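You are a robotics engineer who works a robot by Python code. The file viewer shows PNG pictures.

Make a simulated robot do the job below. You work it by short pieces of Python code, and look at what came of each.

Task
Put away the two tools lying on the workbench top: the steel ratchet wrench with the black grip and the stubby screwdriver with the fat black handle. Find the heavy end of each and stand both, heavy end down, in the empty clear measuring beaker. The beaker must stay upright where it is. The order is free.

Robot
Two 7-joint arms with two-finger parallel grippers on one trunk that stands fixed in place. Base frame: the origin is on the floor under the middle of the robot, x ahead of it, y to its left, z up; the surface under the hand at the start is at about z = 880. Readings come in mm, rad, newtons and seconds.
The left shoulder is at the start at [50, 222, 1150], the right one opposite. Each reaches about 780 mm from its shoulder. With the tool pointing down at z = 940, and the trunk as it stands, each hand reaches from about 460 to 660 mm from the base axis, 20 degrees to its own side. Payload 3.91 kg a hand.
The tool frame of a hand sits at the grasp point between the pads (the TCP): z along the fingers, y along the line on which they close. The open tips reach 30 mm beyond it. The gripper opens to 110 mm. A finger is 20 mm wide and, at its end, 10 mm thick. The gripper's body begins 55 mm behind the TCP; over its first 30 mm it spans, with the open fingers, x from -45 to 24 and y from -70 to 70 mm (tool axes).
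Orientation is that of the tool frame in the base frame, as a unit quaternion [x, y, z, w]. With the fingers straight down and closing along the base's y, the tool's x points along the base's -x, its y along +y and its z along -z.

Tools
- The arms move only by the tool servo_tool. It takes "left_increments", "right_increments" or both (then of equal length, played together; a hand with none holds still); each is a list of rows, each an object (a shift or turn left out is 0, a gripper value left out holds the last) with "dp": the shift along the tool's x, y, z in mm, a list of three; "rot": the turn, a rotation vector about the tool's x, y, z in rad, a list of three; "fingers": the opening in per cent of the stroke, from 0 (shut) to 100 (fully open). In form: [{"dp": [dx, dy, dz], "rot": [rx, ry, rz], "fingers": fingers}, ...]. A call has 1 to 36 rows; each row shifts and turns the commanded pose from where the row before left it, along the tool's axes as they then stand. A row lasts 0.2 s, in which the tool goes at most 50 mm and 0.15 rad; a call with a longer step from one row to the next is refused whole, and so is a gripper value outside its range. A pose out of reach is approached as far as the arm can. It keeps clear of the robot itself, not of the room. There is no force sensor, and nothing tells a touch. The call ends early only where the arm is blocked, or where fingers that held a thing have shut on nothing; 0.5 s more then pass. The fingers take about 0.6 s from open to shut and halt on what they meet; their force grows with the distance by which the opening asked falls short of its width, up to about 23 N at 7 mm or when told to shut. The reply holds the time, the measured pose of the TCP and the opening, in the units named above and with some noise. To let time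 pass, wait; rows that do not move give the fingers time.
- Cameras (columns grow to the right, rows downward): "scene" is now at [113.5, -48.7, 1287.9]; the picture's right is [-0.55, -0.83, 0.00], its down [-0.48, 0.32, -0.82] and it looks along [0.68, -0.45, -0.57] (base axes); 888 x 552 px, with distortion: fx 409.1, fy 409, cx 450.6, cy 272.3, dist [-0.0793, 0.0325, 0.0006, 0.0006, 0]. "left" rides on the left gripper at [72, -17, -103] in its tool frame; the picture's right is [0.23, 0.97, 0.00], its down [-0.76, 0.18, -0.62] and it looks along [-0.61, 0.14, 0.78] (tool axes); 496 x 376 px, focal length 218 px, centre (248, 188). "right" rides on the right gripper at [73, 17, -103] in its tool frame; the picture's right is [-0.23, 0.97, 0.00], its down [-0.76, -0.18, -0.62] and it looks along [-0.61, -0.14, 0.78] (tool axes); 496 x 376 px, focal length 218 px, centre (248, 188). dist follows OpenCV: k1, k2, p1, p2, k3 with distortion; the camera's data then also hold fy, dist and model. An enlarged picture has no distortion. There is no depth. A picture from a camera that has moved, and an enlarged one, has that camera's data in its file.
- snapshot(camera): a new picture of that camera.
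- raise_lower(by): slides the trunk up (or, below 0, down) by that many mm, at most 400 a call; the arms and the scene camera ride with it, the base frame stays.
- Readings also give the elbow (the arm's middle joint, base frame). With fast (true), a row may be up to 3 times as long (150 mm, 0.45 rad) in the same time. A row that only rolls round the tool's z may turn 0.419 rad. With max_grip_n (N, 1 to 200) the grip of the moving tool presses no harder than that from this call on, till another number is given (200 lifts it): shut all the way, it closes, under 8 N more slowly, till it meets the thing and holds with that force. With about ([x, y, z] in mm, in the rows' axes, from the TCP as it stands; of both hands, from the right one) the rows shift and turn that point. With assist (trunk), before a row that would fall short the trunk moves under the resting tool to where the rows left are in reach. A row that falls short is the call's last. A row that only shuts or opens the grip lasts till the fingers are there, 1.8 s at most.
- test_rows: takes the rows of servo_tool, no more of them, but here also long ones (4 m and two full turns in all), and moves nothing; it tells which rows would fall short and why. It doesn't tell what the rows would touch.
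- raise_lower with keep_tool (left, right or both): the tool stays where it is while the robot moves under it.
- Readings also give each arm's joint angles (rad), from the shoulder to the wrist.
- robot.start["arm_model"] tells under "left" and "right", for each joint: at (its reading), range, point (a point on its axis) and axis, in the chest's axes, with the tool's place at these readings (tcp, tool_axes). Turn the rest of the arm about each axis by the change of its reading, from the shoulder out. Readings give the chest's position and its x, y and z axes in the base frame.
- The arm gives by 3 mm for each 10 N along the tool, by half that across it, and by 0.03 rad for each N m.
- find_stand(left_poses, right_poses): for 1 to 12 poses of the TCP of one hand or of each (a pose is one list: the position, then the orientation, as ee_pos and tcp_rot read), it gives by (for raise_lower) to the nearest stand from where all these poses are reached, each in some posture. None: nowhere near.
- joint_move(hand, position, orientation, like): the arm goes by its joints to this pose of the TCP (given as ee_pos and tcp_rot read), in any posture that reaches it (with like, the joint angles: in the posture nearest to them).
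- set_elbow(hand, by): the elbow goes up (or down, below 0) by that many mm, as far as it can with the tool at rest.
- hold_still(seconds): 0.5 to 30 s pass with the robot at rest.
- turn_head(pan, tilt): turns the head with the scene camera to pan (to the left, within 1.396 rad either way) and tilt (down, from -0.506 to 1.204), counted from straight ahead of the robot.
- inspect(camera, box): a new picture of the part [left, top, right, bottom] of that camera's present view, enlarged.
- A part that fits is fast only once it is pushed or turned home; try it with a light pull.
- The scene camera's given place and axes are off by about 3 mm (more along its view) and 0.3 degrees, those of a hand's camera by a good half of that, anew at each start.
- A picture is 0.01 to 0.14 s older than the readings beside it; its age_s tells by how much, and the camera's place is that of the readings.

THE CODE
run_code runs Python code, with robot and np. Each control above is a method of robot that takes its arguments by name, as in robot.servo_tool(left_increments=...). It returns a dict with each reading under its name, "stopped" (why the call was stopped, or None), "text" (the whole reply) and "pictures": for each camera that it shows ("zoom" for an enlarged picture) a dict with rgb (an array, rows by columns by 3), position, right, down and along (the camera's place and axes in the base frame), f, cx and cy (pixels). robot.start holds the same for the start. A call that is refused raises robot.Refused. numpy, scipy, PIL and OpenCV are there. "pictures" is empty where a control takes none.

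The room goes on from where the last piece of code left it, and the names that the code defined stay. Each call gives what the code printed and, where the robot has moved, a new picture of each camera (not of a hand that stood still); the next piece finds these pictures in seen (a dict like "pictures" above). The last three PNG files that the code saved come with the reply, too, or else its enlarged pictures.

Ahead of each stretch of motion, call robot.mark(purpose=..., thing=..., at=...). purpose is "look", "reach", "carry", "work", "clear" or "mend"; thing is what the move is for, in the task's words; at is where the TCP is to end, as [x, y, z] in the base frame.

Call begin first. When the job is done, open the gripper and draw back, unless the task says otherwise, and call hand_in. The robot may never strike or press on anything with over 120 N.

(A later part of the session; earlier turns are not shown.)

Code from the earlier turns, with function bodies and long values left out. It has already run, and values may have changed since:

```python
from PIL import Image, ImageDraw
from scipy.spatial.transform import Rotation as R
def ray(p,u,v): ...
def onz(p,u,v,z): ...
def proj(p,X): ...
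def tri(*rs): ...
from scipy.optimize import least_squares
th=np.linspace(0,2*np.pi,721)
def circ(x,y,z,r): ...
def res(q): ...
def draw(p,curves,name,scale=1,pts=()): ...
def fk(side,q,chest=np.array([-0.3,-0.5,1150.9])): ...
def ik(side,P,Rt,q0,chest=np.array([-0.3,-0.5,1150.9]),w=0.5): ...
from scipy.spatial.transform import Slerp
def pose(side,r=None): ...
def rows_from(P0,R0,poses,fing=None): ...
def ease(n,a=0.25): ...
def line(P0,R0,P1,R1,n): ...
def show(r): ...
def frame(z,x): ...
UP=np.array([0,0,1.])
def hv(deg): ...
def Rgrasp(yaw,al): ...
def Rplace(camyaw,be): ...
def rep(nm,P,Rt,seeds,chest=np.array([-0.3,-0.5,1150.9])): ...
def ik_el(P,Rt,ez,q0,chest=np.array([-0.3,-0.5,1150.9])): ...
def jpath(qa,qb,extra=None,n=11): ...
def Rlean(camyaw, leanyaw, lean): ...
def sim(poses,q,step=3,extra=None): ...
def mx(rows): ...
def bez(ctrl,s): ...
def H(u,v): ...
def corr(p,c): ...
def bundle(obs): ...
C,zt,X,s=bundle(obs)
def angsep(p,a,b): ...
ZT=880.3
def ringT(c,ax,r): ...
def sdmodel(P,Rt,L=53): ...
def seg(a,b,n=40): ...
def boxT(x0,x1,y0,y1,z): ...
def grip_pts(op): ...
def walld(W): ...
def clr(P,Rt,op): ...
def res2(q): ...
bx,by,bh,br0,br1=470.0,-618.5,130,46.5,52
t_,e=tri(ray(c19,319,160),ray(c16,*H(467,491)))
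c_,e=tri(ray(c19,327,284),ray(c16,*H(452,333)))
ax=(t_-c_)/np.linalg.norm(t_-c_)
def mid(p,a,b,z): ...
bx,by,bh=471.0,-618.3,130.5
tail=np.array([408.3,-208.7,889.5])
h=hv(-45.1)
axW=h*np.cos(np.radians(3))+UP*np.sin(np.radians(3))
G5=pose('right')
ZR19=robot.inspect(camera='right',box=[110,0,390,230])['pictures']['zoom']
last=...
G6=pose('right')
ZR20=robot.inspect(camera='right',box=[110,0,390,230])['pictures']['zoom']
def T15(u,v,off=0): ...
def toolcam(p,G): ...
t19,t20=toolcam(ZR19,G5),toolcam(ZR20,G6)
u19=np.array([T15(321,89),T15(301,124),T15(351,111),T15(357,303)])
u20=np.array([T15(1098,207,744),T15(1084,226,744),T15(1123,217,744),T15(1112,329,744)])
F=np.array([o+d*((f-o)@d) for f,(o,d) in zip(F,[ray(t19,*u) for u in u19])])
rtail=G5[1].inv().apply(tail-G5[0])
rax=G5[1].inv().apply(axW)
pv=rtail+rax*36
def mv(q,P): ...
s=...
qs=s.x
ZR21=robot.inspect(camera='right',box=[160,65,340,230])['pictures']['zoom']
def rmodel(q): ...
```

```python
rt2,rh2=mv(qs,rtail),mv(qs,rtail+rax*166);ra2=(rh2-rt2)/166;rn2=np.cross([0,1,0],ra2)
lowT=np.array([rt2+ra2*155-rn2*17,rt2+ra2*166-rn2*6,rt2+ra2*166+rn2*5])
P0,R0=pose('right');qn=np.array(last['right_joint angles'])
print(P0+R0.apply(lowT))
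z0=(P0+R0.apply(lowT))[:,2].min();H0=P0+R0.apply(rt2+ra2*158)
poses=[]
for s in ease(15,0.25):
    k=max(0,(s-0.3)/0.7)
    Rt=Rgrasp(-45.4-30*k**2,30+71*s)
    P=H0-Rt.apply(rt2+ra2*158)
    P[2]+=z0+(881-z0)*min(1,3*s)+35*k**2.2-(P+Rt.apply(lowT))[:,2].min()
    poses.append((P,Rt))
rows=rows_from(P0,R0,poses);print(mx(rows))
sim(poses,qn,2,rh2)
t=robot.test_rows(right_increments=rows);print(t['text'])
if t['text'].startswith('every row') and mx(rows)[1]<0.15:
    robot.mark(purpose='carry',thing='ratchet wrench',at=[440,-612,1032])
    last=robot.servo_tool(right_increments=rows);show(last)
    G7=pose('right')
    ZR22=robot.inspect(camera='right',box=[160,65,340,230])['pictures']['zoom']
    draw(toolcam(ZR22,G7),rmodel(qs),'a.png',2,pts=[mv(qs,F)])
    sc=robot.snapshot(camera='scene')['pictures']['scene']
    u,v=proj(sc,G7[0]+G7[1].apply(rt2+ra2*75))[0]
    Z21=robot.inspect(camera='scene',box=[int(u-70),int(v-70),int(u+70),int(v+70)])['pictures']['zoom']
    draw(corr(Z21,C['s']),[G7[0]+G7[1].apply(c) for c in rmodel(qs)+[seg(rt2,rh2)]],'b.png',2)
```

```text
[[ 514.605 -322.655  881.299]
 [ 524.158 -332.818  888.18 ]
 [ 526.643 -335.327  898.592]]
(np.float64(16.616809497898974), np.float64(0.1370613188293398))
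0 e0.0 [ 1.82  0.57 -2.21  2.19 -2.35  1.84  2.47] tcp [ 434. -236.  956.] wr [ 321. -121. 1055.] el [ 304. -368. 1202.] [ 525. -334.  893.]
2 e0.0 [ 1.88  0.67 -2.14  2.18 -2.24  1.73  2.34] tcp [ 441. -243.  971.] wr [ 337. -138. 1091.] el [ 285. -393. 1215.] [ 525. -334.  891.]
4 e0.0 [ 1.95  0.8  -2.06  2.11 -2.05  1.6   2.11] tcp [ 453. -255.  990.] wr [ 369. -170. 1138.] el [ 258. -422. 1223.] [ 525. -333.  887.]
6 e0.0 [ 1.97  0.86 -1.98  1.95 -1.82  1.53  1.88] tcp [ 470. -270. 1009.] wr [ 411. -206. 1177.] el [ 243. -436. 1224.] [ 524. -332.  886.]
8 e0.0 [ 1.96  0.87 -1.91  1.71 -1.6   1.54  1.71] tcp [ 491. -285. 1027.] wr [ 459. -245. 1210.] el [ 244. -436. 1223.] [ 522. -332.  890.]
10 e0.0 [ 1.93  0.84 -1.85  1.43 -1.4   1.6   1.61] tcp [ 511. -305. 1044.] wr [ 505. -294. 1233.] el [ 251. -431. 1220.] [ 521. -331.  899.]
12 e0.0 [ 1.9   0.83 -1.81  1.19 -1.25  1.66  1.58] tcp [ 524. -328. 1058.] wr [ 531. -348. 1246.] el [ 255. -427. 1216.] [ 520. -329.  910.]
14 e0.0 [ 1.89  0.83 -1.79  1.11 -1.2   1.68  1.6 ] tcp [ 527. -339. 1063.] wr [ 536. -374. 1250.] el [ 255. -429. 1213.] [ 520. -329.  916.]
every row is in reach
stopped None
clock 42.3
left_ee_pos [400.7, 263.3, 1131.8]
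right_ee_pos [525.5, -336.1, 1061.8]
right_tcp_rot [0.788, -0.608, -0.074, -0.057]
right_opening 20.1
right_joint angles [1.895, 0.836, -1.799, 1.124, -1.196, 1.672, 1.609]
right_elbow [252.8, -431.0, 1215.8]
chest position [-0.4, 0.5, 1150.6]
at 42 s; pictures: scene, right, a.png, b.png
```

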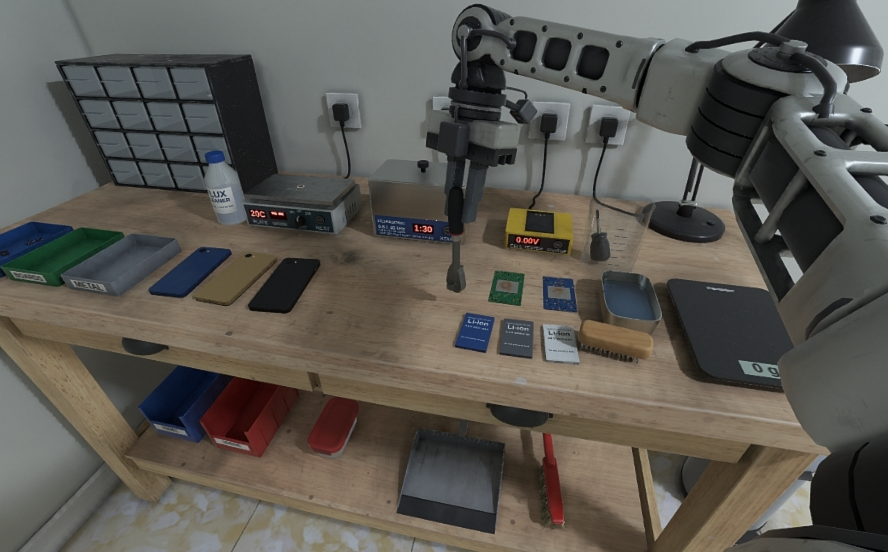

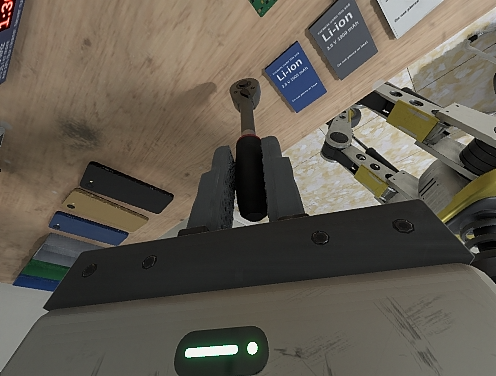

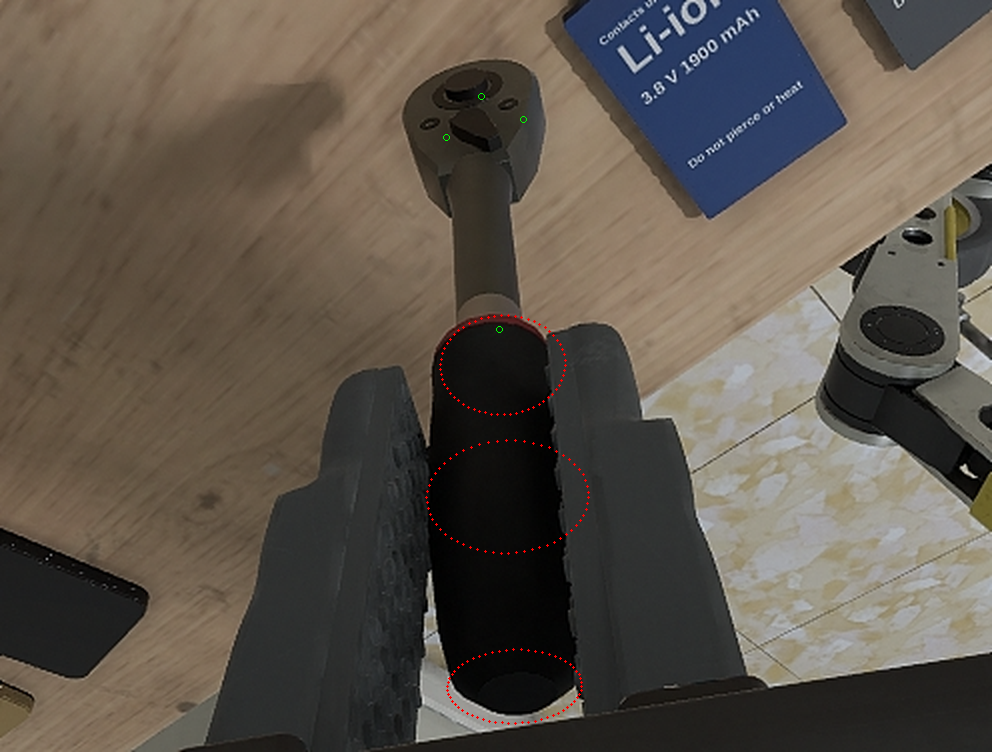

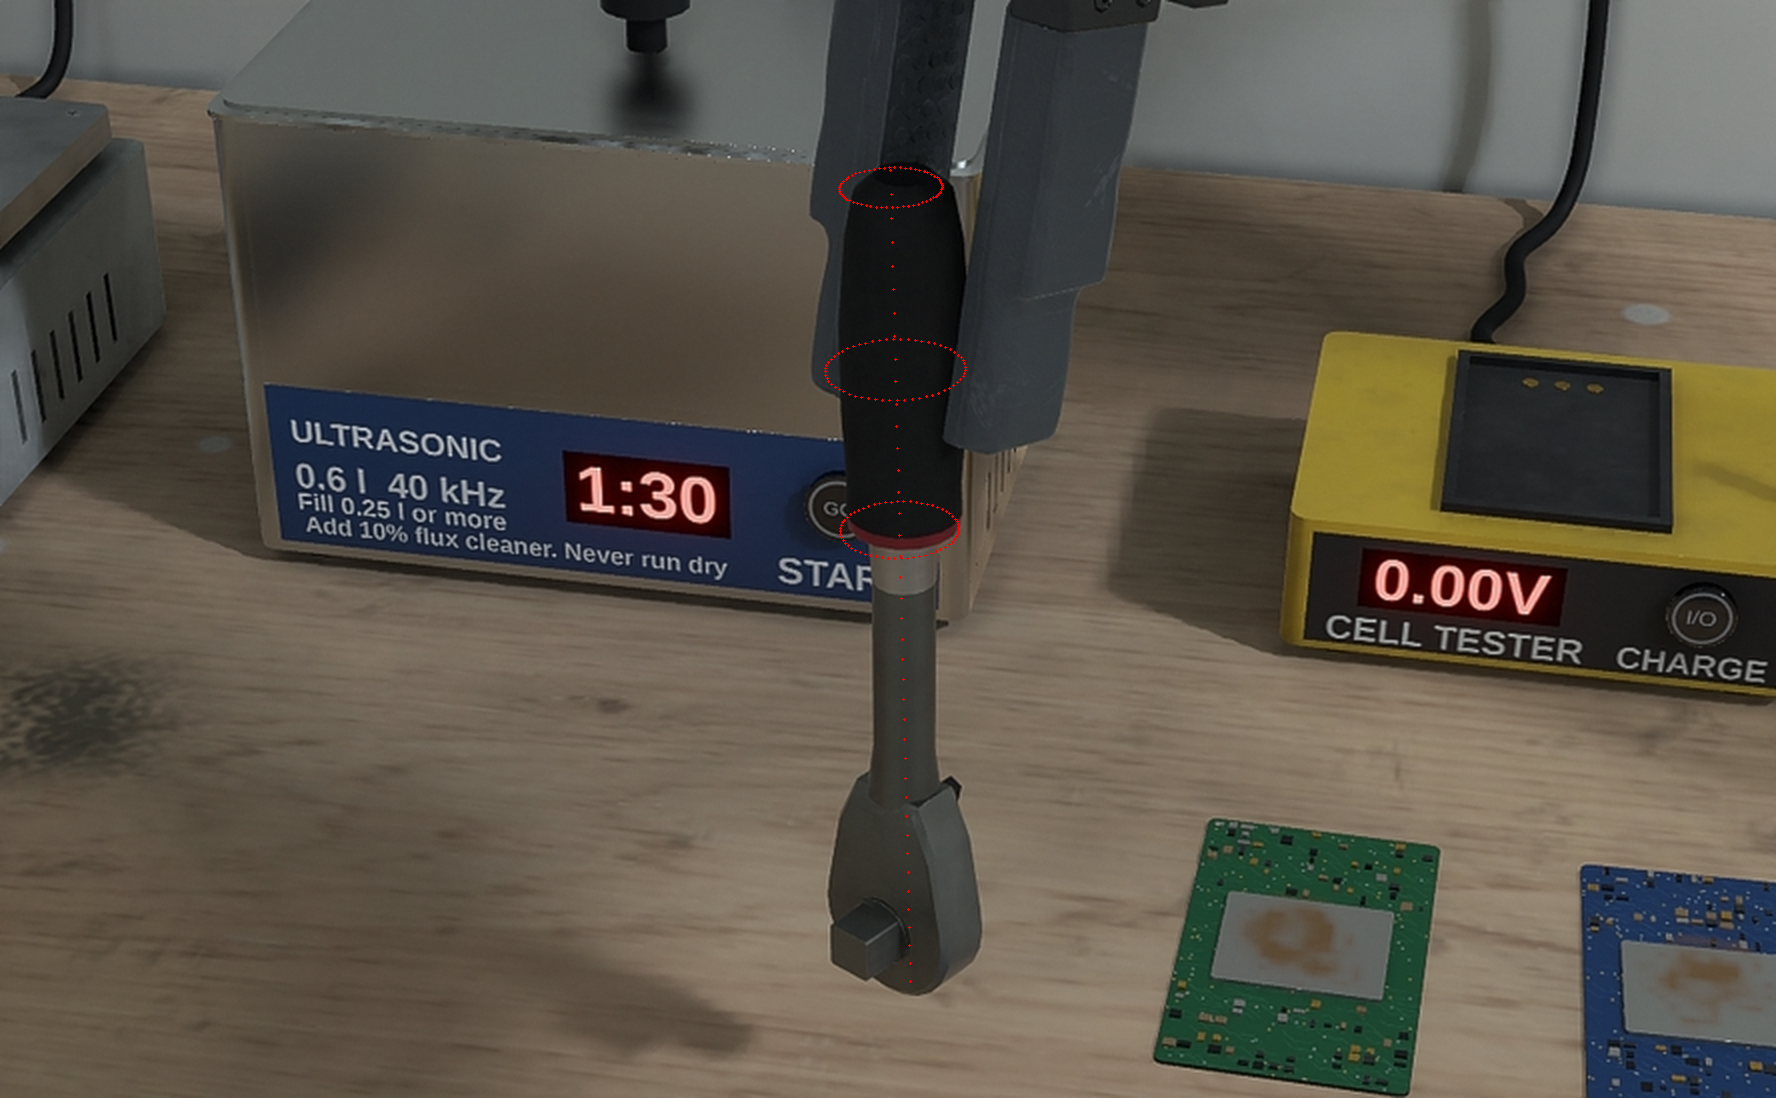

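```python
def ratpts(P,Rt):
    c=rt2+ra2*151
    y=np.array([0,1,0.]);disc=np.outer(np.cos(th[::12]),y)*15+np.outer(np.sin(th[::12]),ra2)*15
    pts=[c+disc+rn2*6.5,c+disc-rn2*6.5,c+disc/2.5-rn2*17,c+disc/3+rn2*9.5]+[ringT(rt2+ra2*l,ra2,r)[::20] for l,r in ((3,8.5),(20,11),(30,11.5),(36,11.5),(42,11.5),(50,11),(67,10.5),(90,6),(110,6))]
    return P+Rt.apply(np.vstack(pts))
sdb=c_-ax*50
def sdd(W):
    l=np.clip((W-sdb)@ax,0,92);return (np.linalg.norm(W-sdb-np.outer(l,ax),axis=1)-np.where(l<50,17,3)).min()
def stand(head,top,cy):
    R1=Rplace(cy,11);a=R1.apply(ra2);d=np.array(head,float)-np.array(top,float);d/=np.linalg.norm(d)
    R1=R.from_rotvec(np.cross(a,d))*R1
    return np.array(head,float)-R1.apply(rh2),R1
Pf,Rf=stand([444.5,-619.5,885.5],[448.5,-618,1011],182)
print(Pf,clr(Pf,Rf,20),clr(Pf,Rf,28),walld(ratpts(Pf,Rf)),sdd(ratpts(Pf,Rf)))
Pm,Rm=stand([450,-618,945],[451,-610,1070],182)
P0,R0=pose('right');qn=np.array(last['right_joint angles'])
sl=Slerp([0,1],R.concatenate([R0,Rm]))
from scipy.interpolate import CubicSpline
way=np.array([P0,[508,-400,1130],[480,-490,1180],[460,-565,1188],[Pm[0]+8,Pm[1]+4,1172],[Pm[0]+3,Pm[1],1135],Pm])
dd=np.r_[0,np.cumsum(np.linalg.norm(np.diff(way,axis=0),axis=1)**0.7)];sp=CubicSpline(dd/dd[-1],way,bc_type='natural')
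poses=[(sp(s),sl(min(1,s*1.3))) for s in ease(24,0.18)]
for P,Rt in poses[8:]: print(np.round(P),np.round(P+Rt.apply(rh2)),round(walld(ratpts(P,Rt)),1),round(sdd(ratpts(P,Rt)),1))
rows=rows_from(P0,R0,poses);print(mx(rows))
sim(poses+line(Pm,Rm,Pf,Rf,4),qn,2)
t=robot.test_rows(right_increments=rows_from(P0,R0,poses+line(Pm,Rm,Pf,Rf,4)));print(t['text'])
```

```text
[ 437.481 -617.645 1032.98 ] [np.float64(5.9), np.float64(72.9)] [np.float64(3.9), np.float64(72.9)] 9.380127435553085 3.6225912518615466
[ 491. -452. 1165.] [ 497. -448. 1017.] 111.0 164.9
[ 485. -472. 1173.] [ 492. -468. 1026.] 90.8 148.4
[ 480. -491. 1180.] [ 488. -489. 1033.] 71.8 132.9
[ 474. -511. 1185.] [ 483. -511. 1038.] 54.8 118.9
[ 469. -530. 1188.] [ 479. -532. 1041.] 40.9 106.4
[ 464. -550. 1189.] [ 474. -553. 1042.] 31.8 94.8
[ 459. -569. 1188.] [ 470. -574. 1040.] 28.5 83.7
[ 454. -587. 1184.] [ 464. -593. 1037.] 31.1 75.5
[ 449. -601. 1176.] [ 460. -609. 1029.] 31.7 69.2
[ 446. -608. 1164.] [ 456. -617. 1017.] 27.1 61.6
[ 444. -609. 1148.] [ 454. -619. 1001.] 21.9 51.1
[ 442. -608. 1130.] [ 453. -618.  984.] 19.5 43.0
[ 441. -608. 1115.] [ 452. -618.  968.] 17.7 38.8
[ 440. -608. 1103.] [ 451. -618.  956.] 16.7 35.6
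[ 440. -608. 1096.] [ 450. -618.  949.] 16.0 26.5
[ 439. -609. 1092.] [ 450. -618.  945.] 15.7 25.5
(np.float64(22.511497050677253), np.float64(0.1128817117429749))
0 e0.0 [ 1.9   0.84 -1.8   1.13 -1.2   1.68  1.63] tcp [ 525. -339. 1066.] wr [ 532. -373. 1252.] el [ 252. -431. 1216.] 
2 e0.0 [ 1.95  0.88 -1.8   1.13 -1.2   1.7   1.74] tcp [ 521. -355. 1085.] wr [ 523. -389. 1272.] el [ 243. -438. 1222.] 
4 e0.0 [ 2.02  0.92 -1.81  1.12 -1.22  1.73  1.91] tcp [ 513. -383. 1114.] wr [ 506. -415. 1301.] el [ 228. -447. 1232.] 
6 e0.0 [ 2.1   0.96 -1.82  1.08 -1.26  1.77  2.06] tcp [ 503. -415. 1142.] wr [ 488. -443. 1329.] el [ 213. -454. 1240.] 
8 e0.0 [ 2.16  1.   -1.84  1.04 -1.3   1.81  2.2 ] tcp [ 491. -452. 1165.] wr [ 468. -474. 1352.] el [ 200. -461. 1246.] 
10 e0.0 [ 2.22  1.02 -1.86  0.97 -1.36  1.83  2.32] tcp [ 480. -491. 1180.] wr [ 450. -506. 1368.] el [ 190. -466. 1250.] 
12 e0.0 [ 2.26  1.04 -1.88  0.89 -1.43  1.84  2.42] tcp [ 469. -530. 1188.] wr [ 436. -536. 1375.] el [ 184. -468. 1252.] 
14 e0.0 [ 2.27  1.05 -1.91  0.81 -1.49  1.82  2.53] tcp [ 459. -569. 1188.] wr [ 423. -565. 1374.] el [ 180. -470. 1252.] 
16 e0.0 [ 2.27  1.08 -1.93  0.77 -1.54  1.78  2.68] tcp [ 449. -601. 1176.] wr [ 413. -587. 1363.] el [ 174. -475. 1246.] 
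18 e0.0 [ 2.25  1.16 -1.94  0.87 -1.56  1.73  2.76] tcp [ 444. -609. 1148.] wr [ 408. -593. 1334.] el [ 161. -487. 1231.] 
20 e0.0 [ 2.22  1.23 -1.96  0.98 -1.56  1.67  2.81] tcp [ 441. -608. 1115.] wr [ 406. -592. 1301.] el [ 148. -496. 1215.] 
22 e0.0 [ 2.19  1.26 -1.97  1.03 -1.55  1.63  2.83] tcp [ 440. -608. 1096.] wr [ 404. -592. 1282.] el [ 142. -500. 1207.] 
24 e0.0 [ 2.16  1.28 -1.97  1.03 -1.54  1.6   2.82] tcp [ 439. -610. 1081.] wr [ 405. -596. 1267.] el [ 140. -501. 1202.] 
26 e0.0 [ 2.08  1.29 -1.99  1.01 -1.49  1.53  2.8 ] tcp [ 438. -616. 1044.] wr [ 406. -608. 1231.] el [ 140. -503. 1192.] 
27 e0.0 [ 2.06  1.29 -2.    1.   -1.47  1.51  2.79] tcp [ 437. -618. 1033.] wr [ 407. -611. 1220.] el [ 141. -503. 1189.] 
every row is in reach
at 42 s; pictures: scene
```

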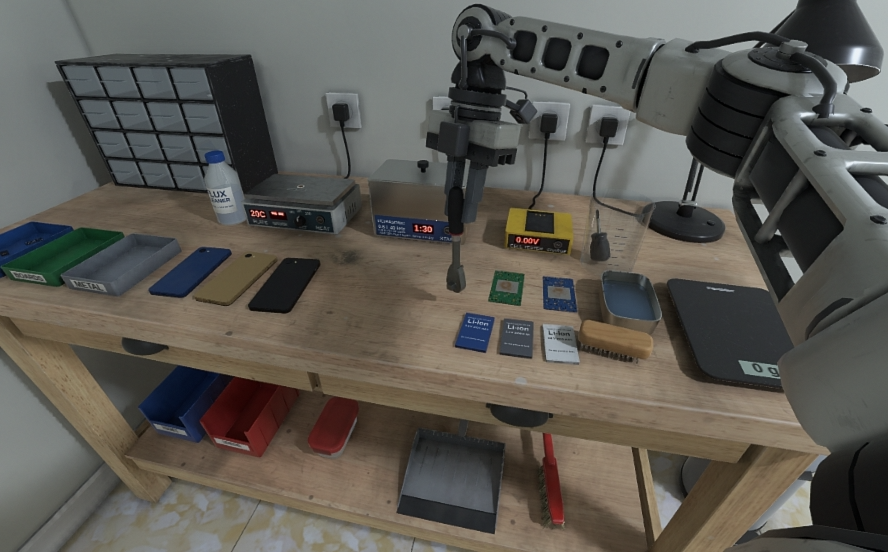

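```python
robot.mark(purpose='carry',thing='ratchet wrench',at=[float(x) for x in Pf])
last=robot.servo_tool(right_increments=rows);show(last);print(Pm)
G8=pose('right')
cs=[circ(bx,by,ZT,br0),circ(bx,by,ZT+bh,br1)]
ZR23=robot.inspect(camera='right',box=[90,0,410,240])['pictures']['zoom']
draw(corr(ZR23,C['r']),cs,'a.png',2,pts=[G8[0]+G8[1].apply(mv(qs,F)),t_,c_])
Z22=robot.inspect(camera='scene',box=[555,150,700,285])['pictures']['zoom']
draw(corr(Z22,C['s']),cs+[G8[0]+G8[1].apply(seg(rt2,rh2))],'b.png',2,pts=[G8[0]+G8[1].apply(mv(qs,F)),t_,c_])
```

```text
stopped None
clock 47.4
left_ee_pos [400.6, 263.1, 1131.9]
right_ee_pos [441.1, -611.1, 1090.4]
right_tcp_rot [-0.02, 0.995, -0.042, 0.091]
right_opening 20.1
right_joint angles [2.183, 1.262, -1.984, 1.012, -1.536, 1.613, 2.817]
right_elbow [145.5, -501.4, 1203.2]
chest position [0.6, 1.0, 1152.0]
[ 439.463 -608.516 1091.977]
at 47 s; pictures: scene, right, a.png, b.png
```

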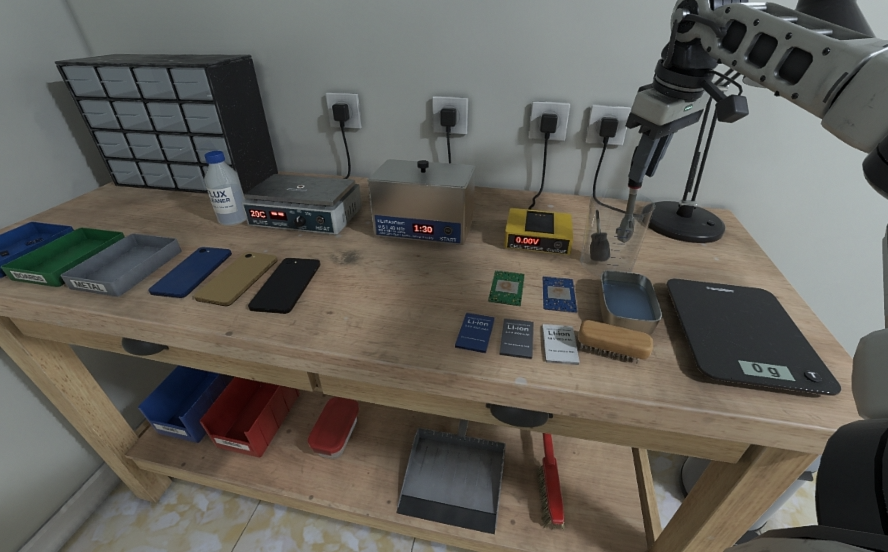

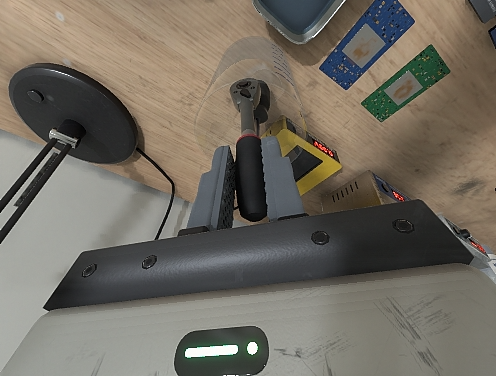

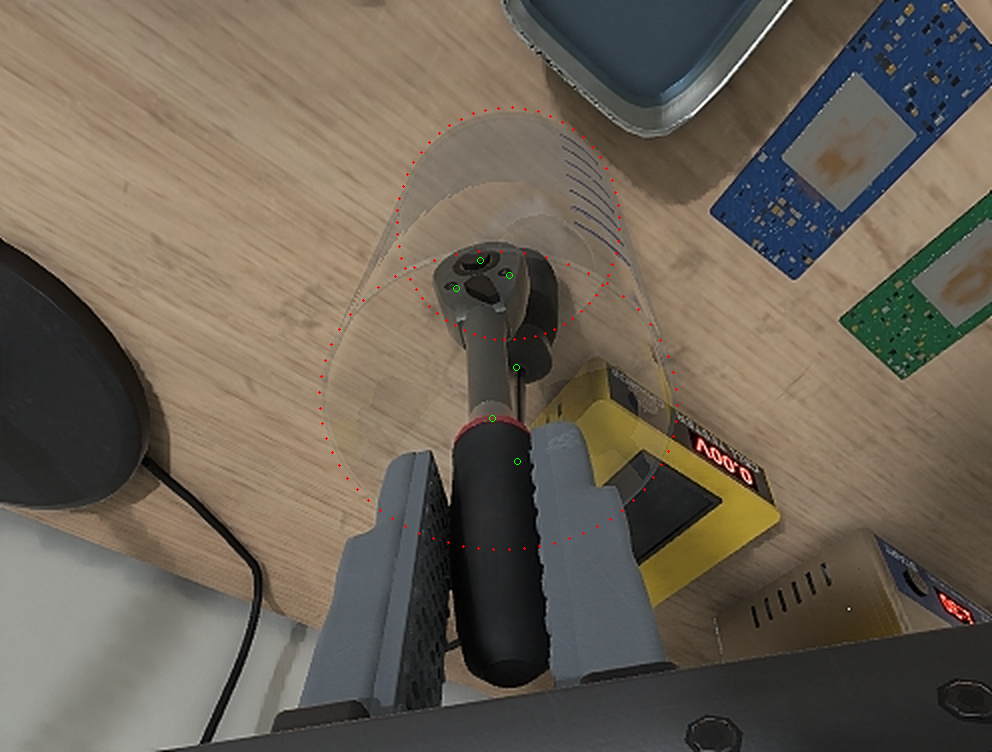

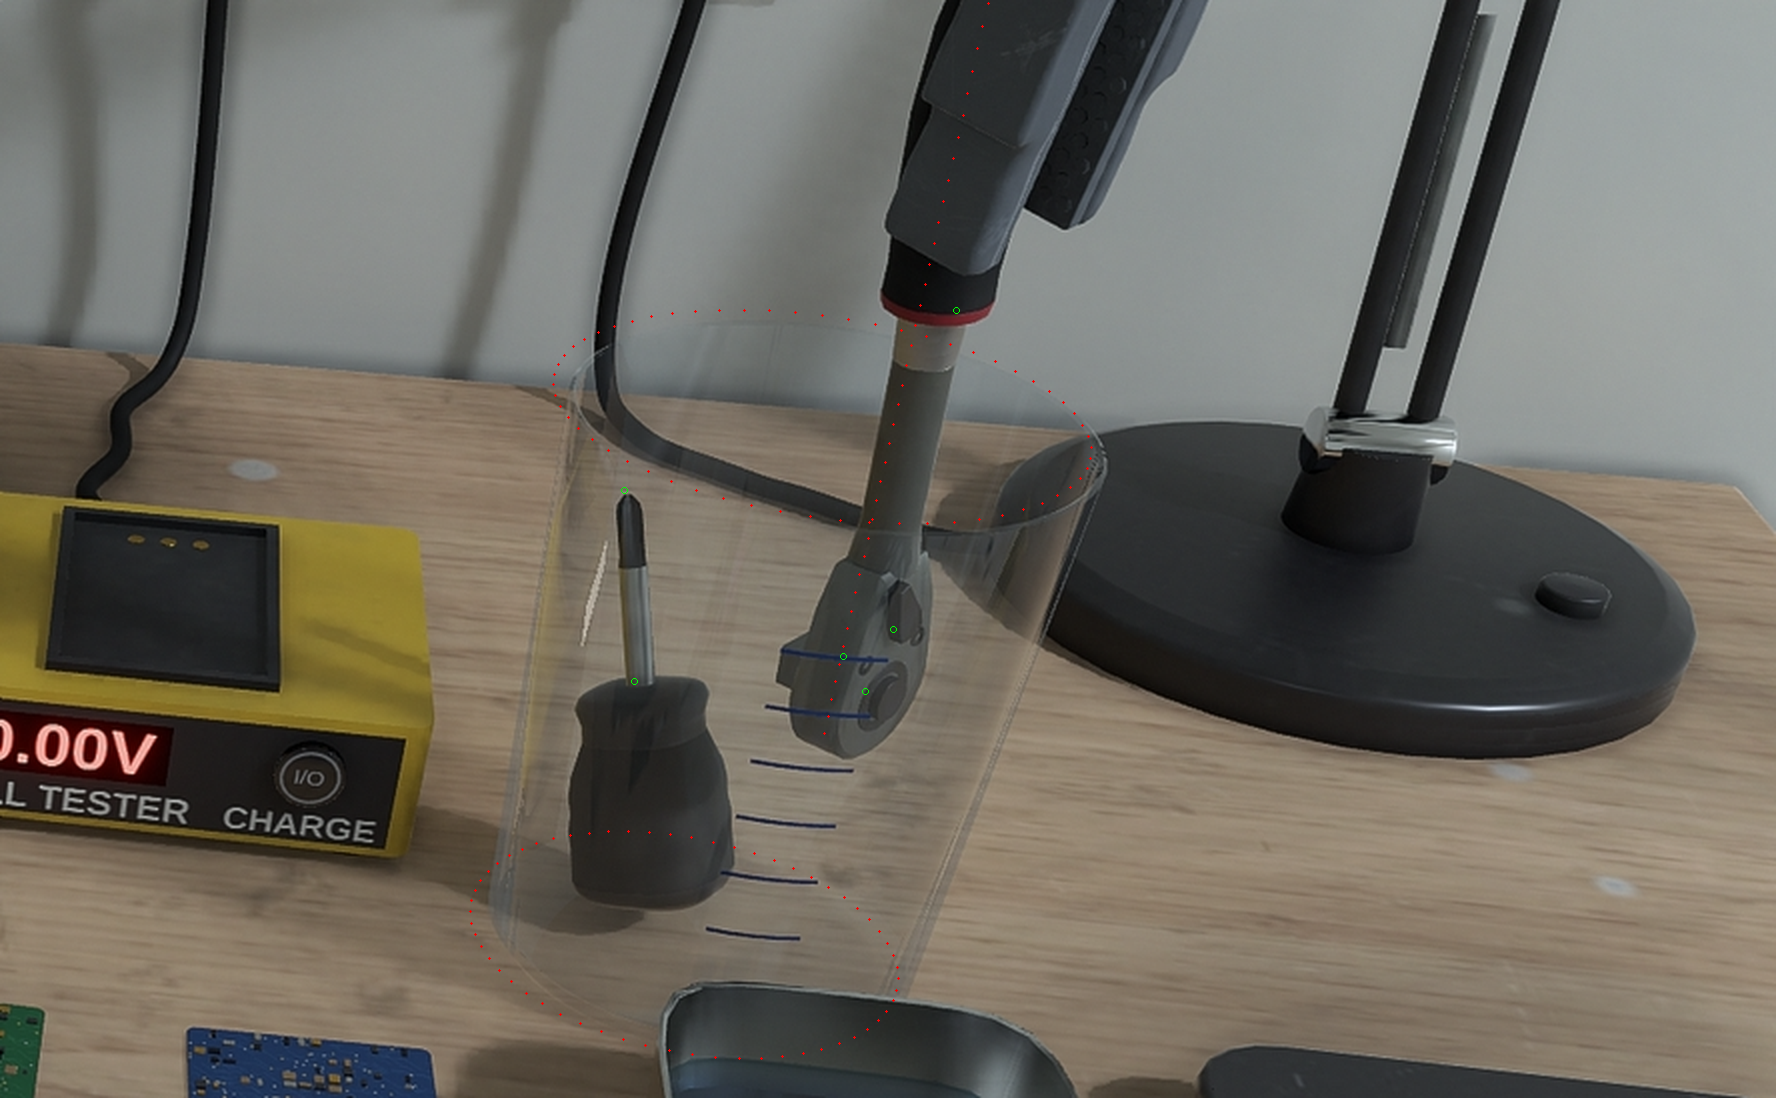

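```python
Pf,Rf=stand([445.0,-619.0,886.5],[449.5,-617.5,1012],182)
P0,R0=pose('right');P0=0.6*P0+0.4*Pm
sl=Slerp([0,1],R.concatenate([R0,Rf]))
poses=[(bez([P0,Pf+UP*28,Pf+UP*16,Pf],s),sl(min(1,s*1.7))) for s in ease(9,0.45)]
print([(round(walld(ratpts(P,Rt)),1),round(sdd(ratpts(P,Rt)),1)) for P,Rt in poses])
last=robot.servo_tool(right_increments=rows_from(P0,R0,poses));show(last);print(Pf)
G9=pose('right');print(G9[0]+G9[1].apply(rh2),G9[1].apply(ra2),clr(*G9,20),clr(*G9,28))
ZR24=robot.inspect(camera='right',box=[90,0,410,240])['pictures']['zoom']
draw(corr(ZR24,C['r']),cs,'a.png',2)
Z23=robot.inspect(camera='scene',box=[555,150,700,285])['pictures']['zoom']
draw(corr(Z23,C['s']),[],'b.png',2,pts=[G9[0]+G9[1].apply(mv(qs,F)),t_,c_])
```

```text
[(np.float64(16.2), np.float64(23.9)), (np.float64(15.4), np.float64(15.4)), (np.float64(13.9), np.float64(13.5)), (np.float64(12.4), np.float64(11.5)), (np.float64(10.6), np.float64(9.6)), (np.float64(10.3), np.float64(7.2)), (np.float64(10.1), np.float64(5.3)), (np.float64(9.9), np.float64(4.0)), (np.float64(9.8), np.float64(3.4))]
stopped None
clock 49.4
left_ee_pos [400.6, 263.1, 1131.9]
right_ee_pos [438.6, -617.7, 1034.6]
right_tcp_rot [-0.019, 0.996, -0.02, 0.082]
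right_opening 20.1
right_joint angles [2.053, 1.295, -1.993, 1.004, -1.47, 1.51, 2.787]
right_elbow [141.2, -500.7, 1189.2]
chest position [0.5, 1.0, 1152.0]
[ 438.568 -617.146 1034.007]
[ 445.929 -619.925  887.14 ] [-0.03  -0.014 -0.999] [np.float64(7.1), np.float64(74.2)] [np.float64(5.1), np.float64(74.2)]
at 49 s; pictures: scene, right, a.png, b.png
```

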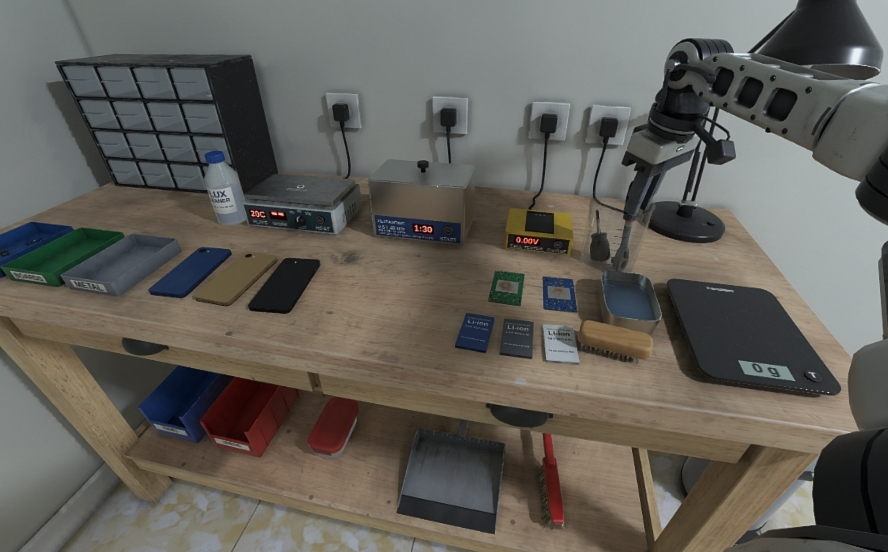

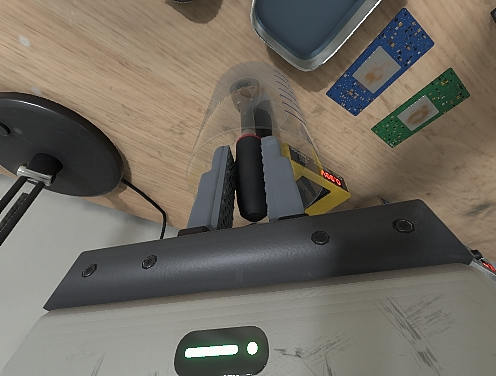

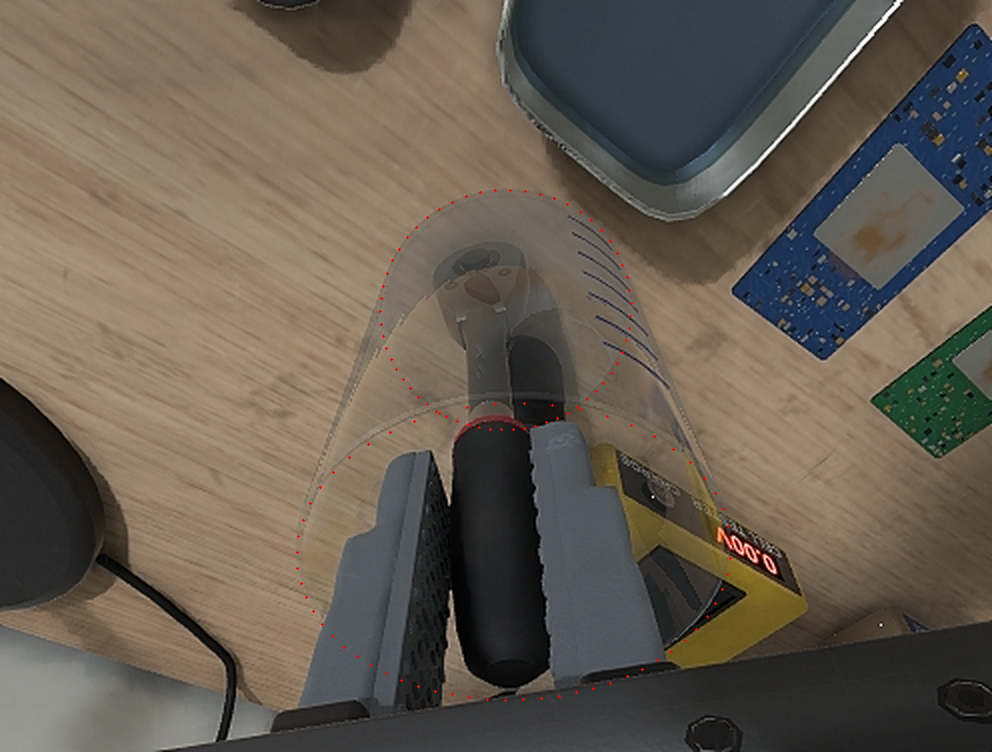

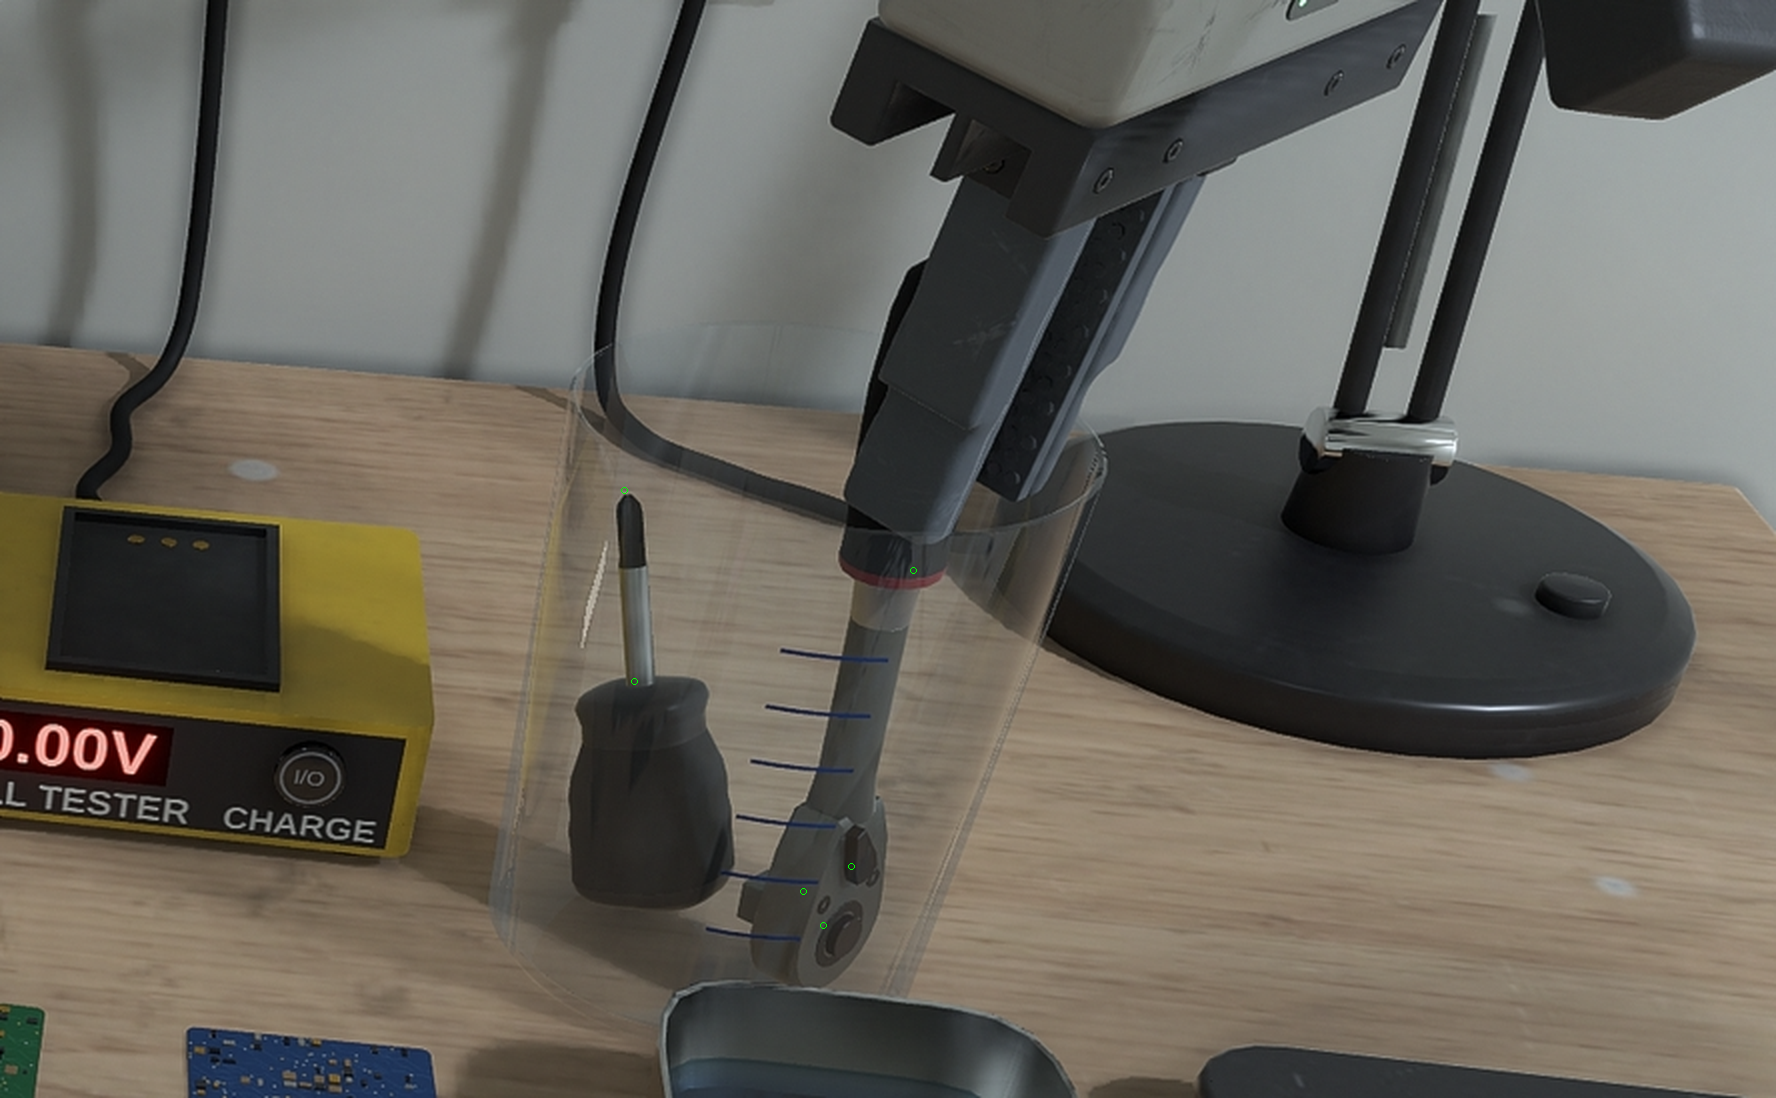

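```python
P0,R0=pose('right')
last=robot.servo_tool(right_increments=rows_from(P0,R0,[(P0+np.array([-0.7,0,-1.2]),R0)])+[{'fingers':25},{},{}]);show(last)
G10=pose('right')
ZR25=robot.inspect(camera='right',box=[90,0,410,240])['pictures']['zoom']
draw(corr(ZR25,C['r']),cs,'a.png',2)
Z24=robot.inspect(camera='scene',box=[555,150,700,285])['pictures']['zoom']
draw(corr(Z24,C['s']),[],'b.png',2,pts=[G9[0]+G9[1].apply(mv(qs,F)),t_,c_])
```

```text
stopped None
clock 50.5
left_ee_pos [400.5, 263.3, 1131.8]
right_ee_pos [438.7, -617.8, 1032.5]
right_tcp_rot [-0.02, 0.996, -0.018, 0.081]
right_opening 27.0
right_joint angles [2.049, 1.295, -1.991, 1.002, -1.468, 1.506, 2.787]
right_elbow [139.5, -506.3, 1189.6]
chest position [0.4, 1.2, 1152.0]
at 51 s; pictures: scene, right, a.png, b.png
```

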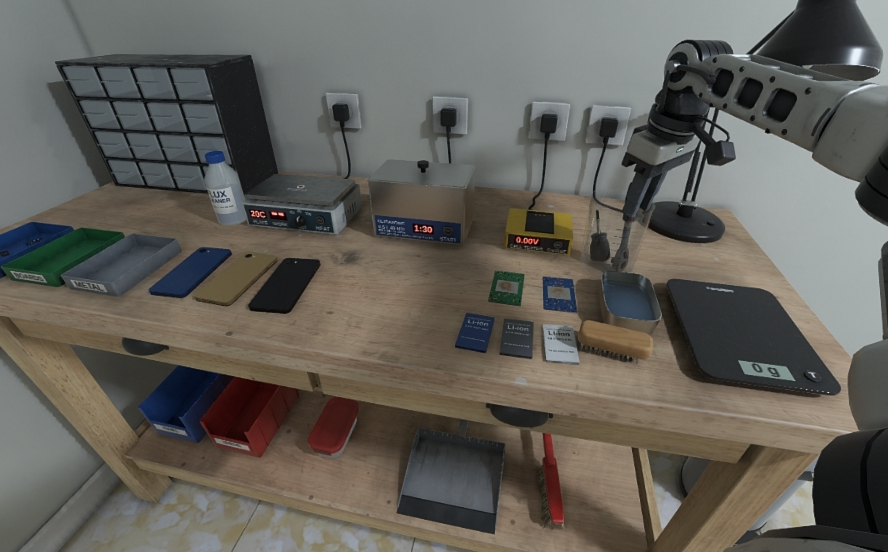

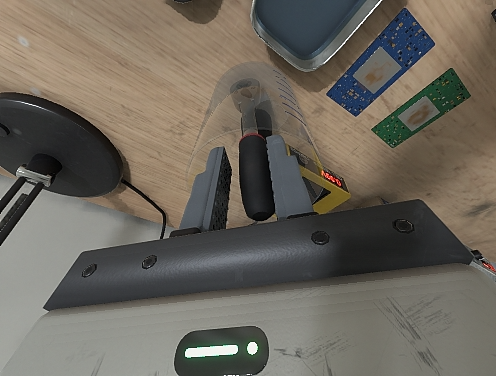

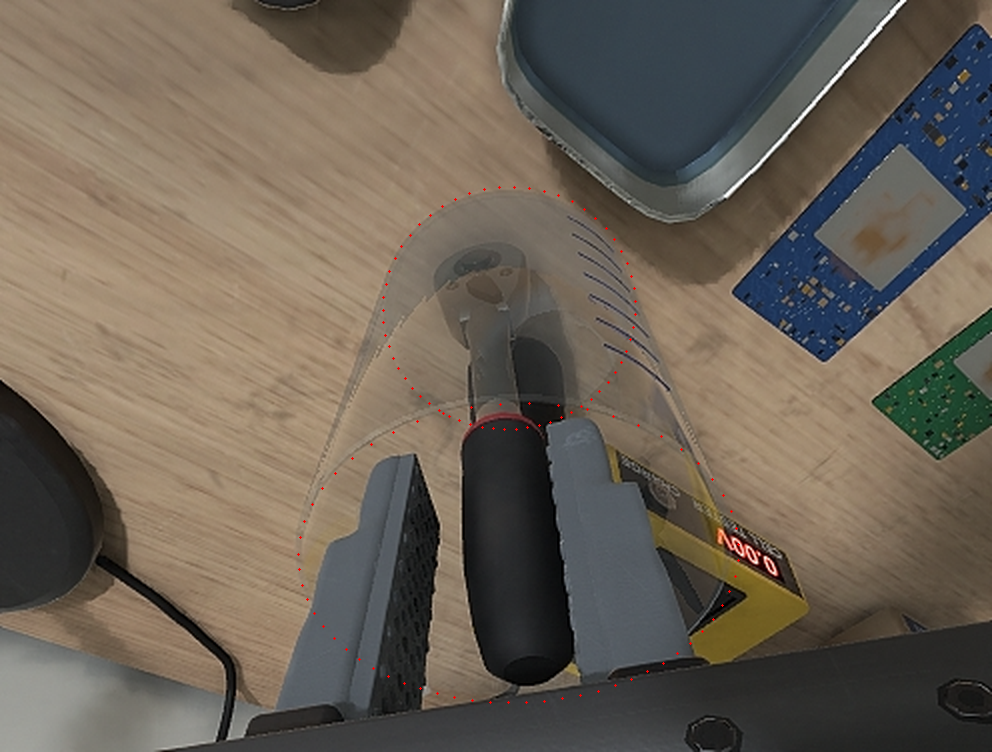

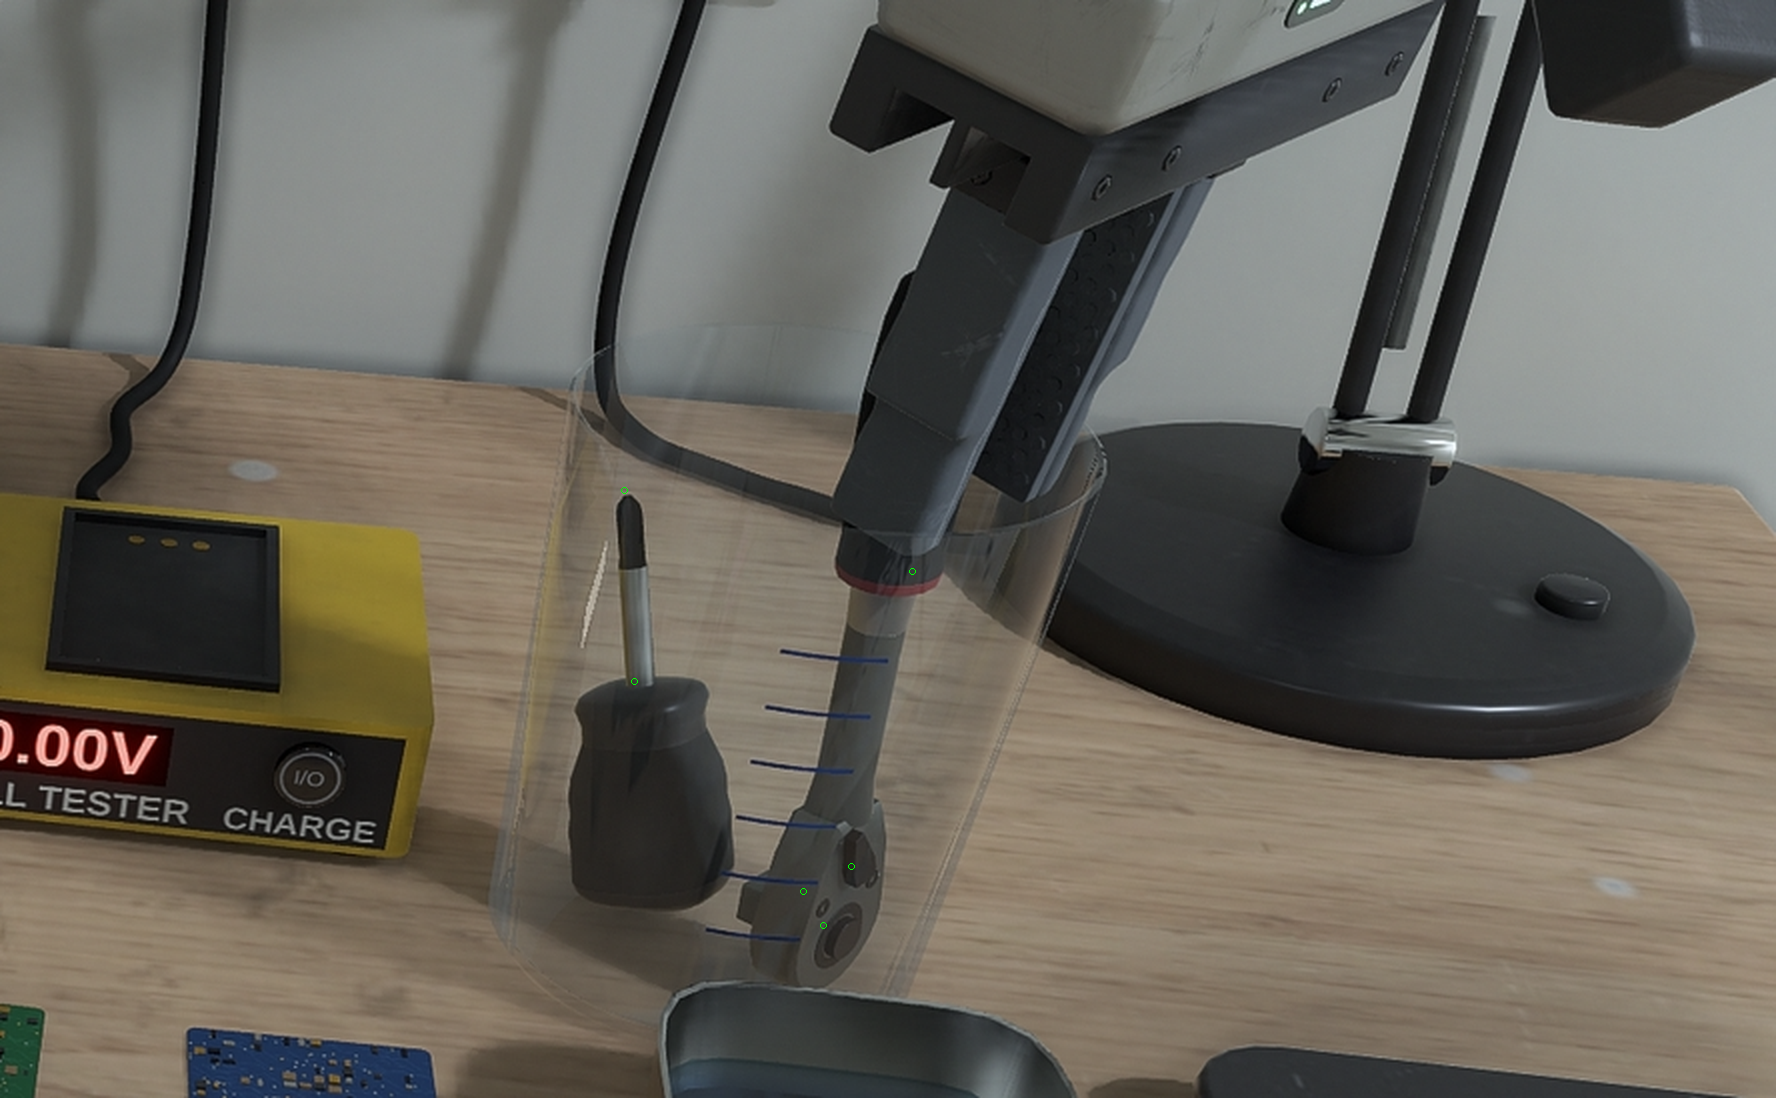

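```python
P0,R0=pose('right')
offs=[(0,0,3),(0.5,0,9),(1,1,14),(1,4,16),(1,9,16),(0.5,15,16),(0,21,16),(0,25,16),(0,27,16),(0,27.5,16),(0,27.5,16)]
fing=[None]*8+[28,32,37]
poses=[(P0+np.array(o),R0) for o in offs]
print([clr(P,Rt,28)[0] for P,Rt in poses])
robot.mark(purpose='carry',thing='ratchet wrench',at=[float(x) for x in poses[-1][0]])
last=robot.servo_tool(right_increments=rows_from(P0,R0,poses,fing)+[{}]);show(last)
ZR26=robot.inspect(camera='right',box=[90,0,410,240])['pictures']['zoom']
draw(corr(ZR26,C['r']),cs,'a.png',2)
Z25=robot.inspect(camera='scene',box=[555,150,700,285])['pictures']['zoom']
draw(corr(Z25,C['s']),[],'b.png',2,pts=[t_,c_])
```

```text
[np.float64(5.1), np.float64(5.8), np.float64(6.6), np.float64(6.5), np.float64(4.9), np.float64(4.7), np.float64(5.0), np.float64(5.1), np.float64(5.2), np.float64(5.2), np.float64(5.2)]
stopped None
clock 53.0
left_ee_pos [400.5, 263.3, 1131.9]
right_ee_pos [439.6, -590.4, 1048.2]
right_tcp_rot [-0.02, 0.996, -0.02, 0.081]
right_opening 40.9
right_joint angles [2.094, 1.323, -1.965, 1.136, -1.51, 1.559, 2.897]
right_elbow [131.2, -507.1, 1191.6]
chest position [0.4, 1.2, 1152.0]
at 53 s; pictures: scene, right, a.png, b.png
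```

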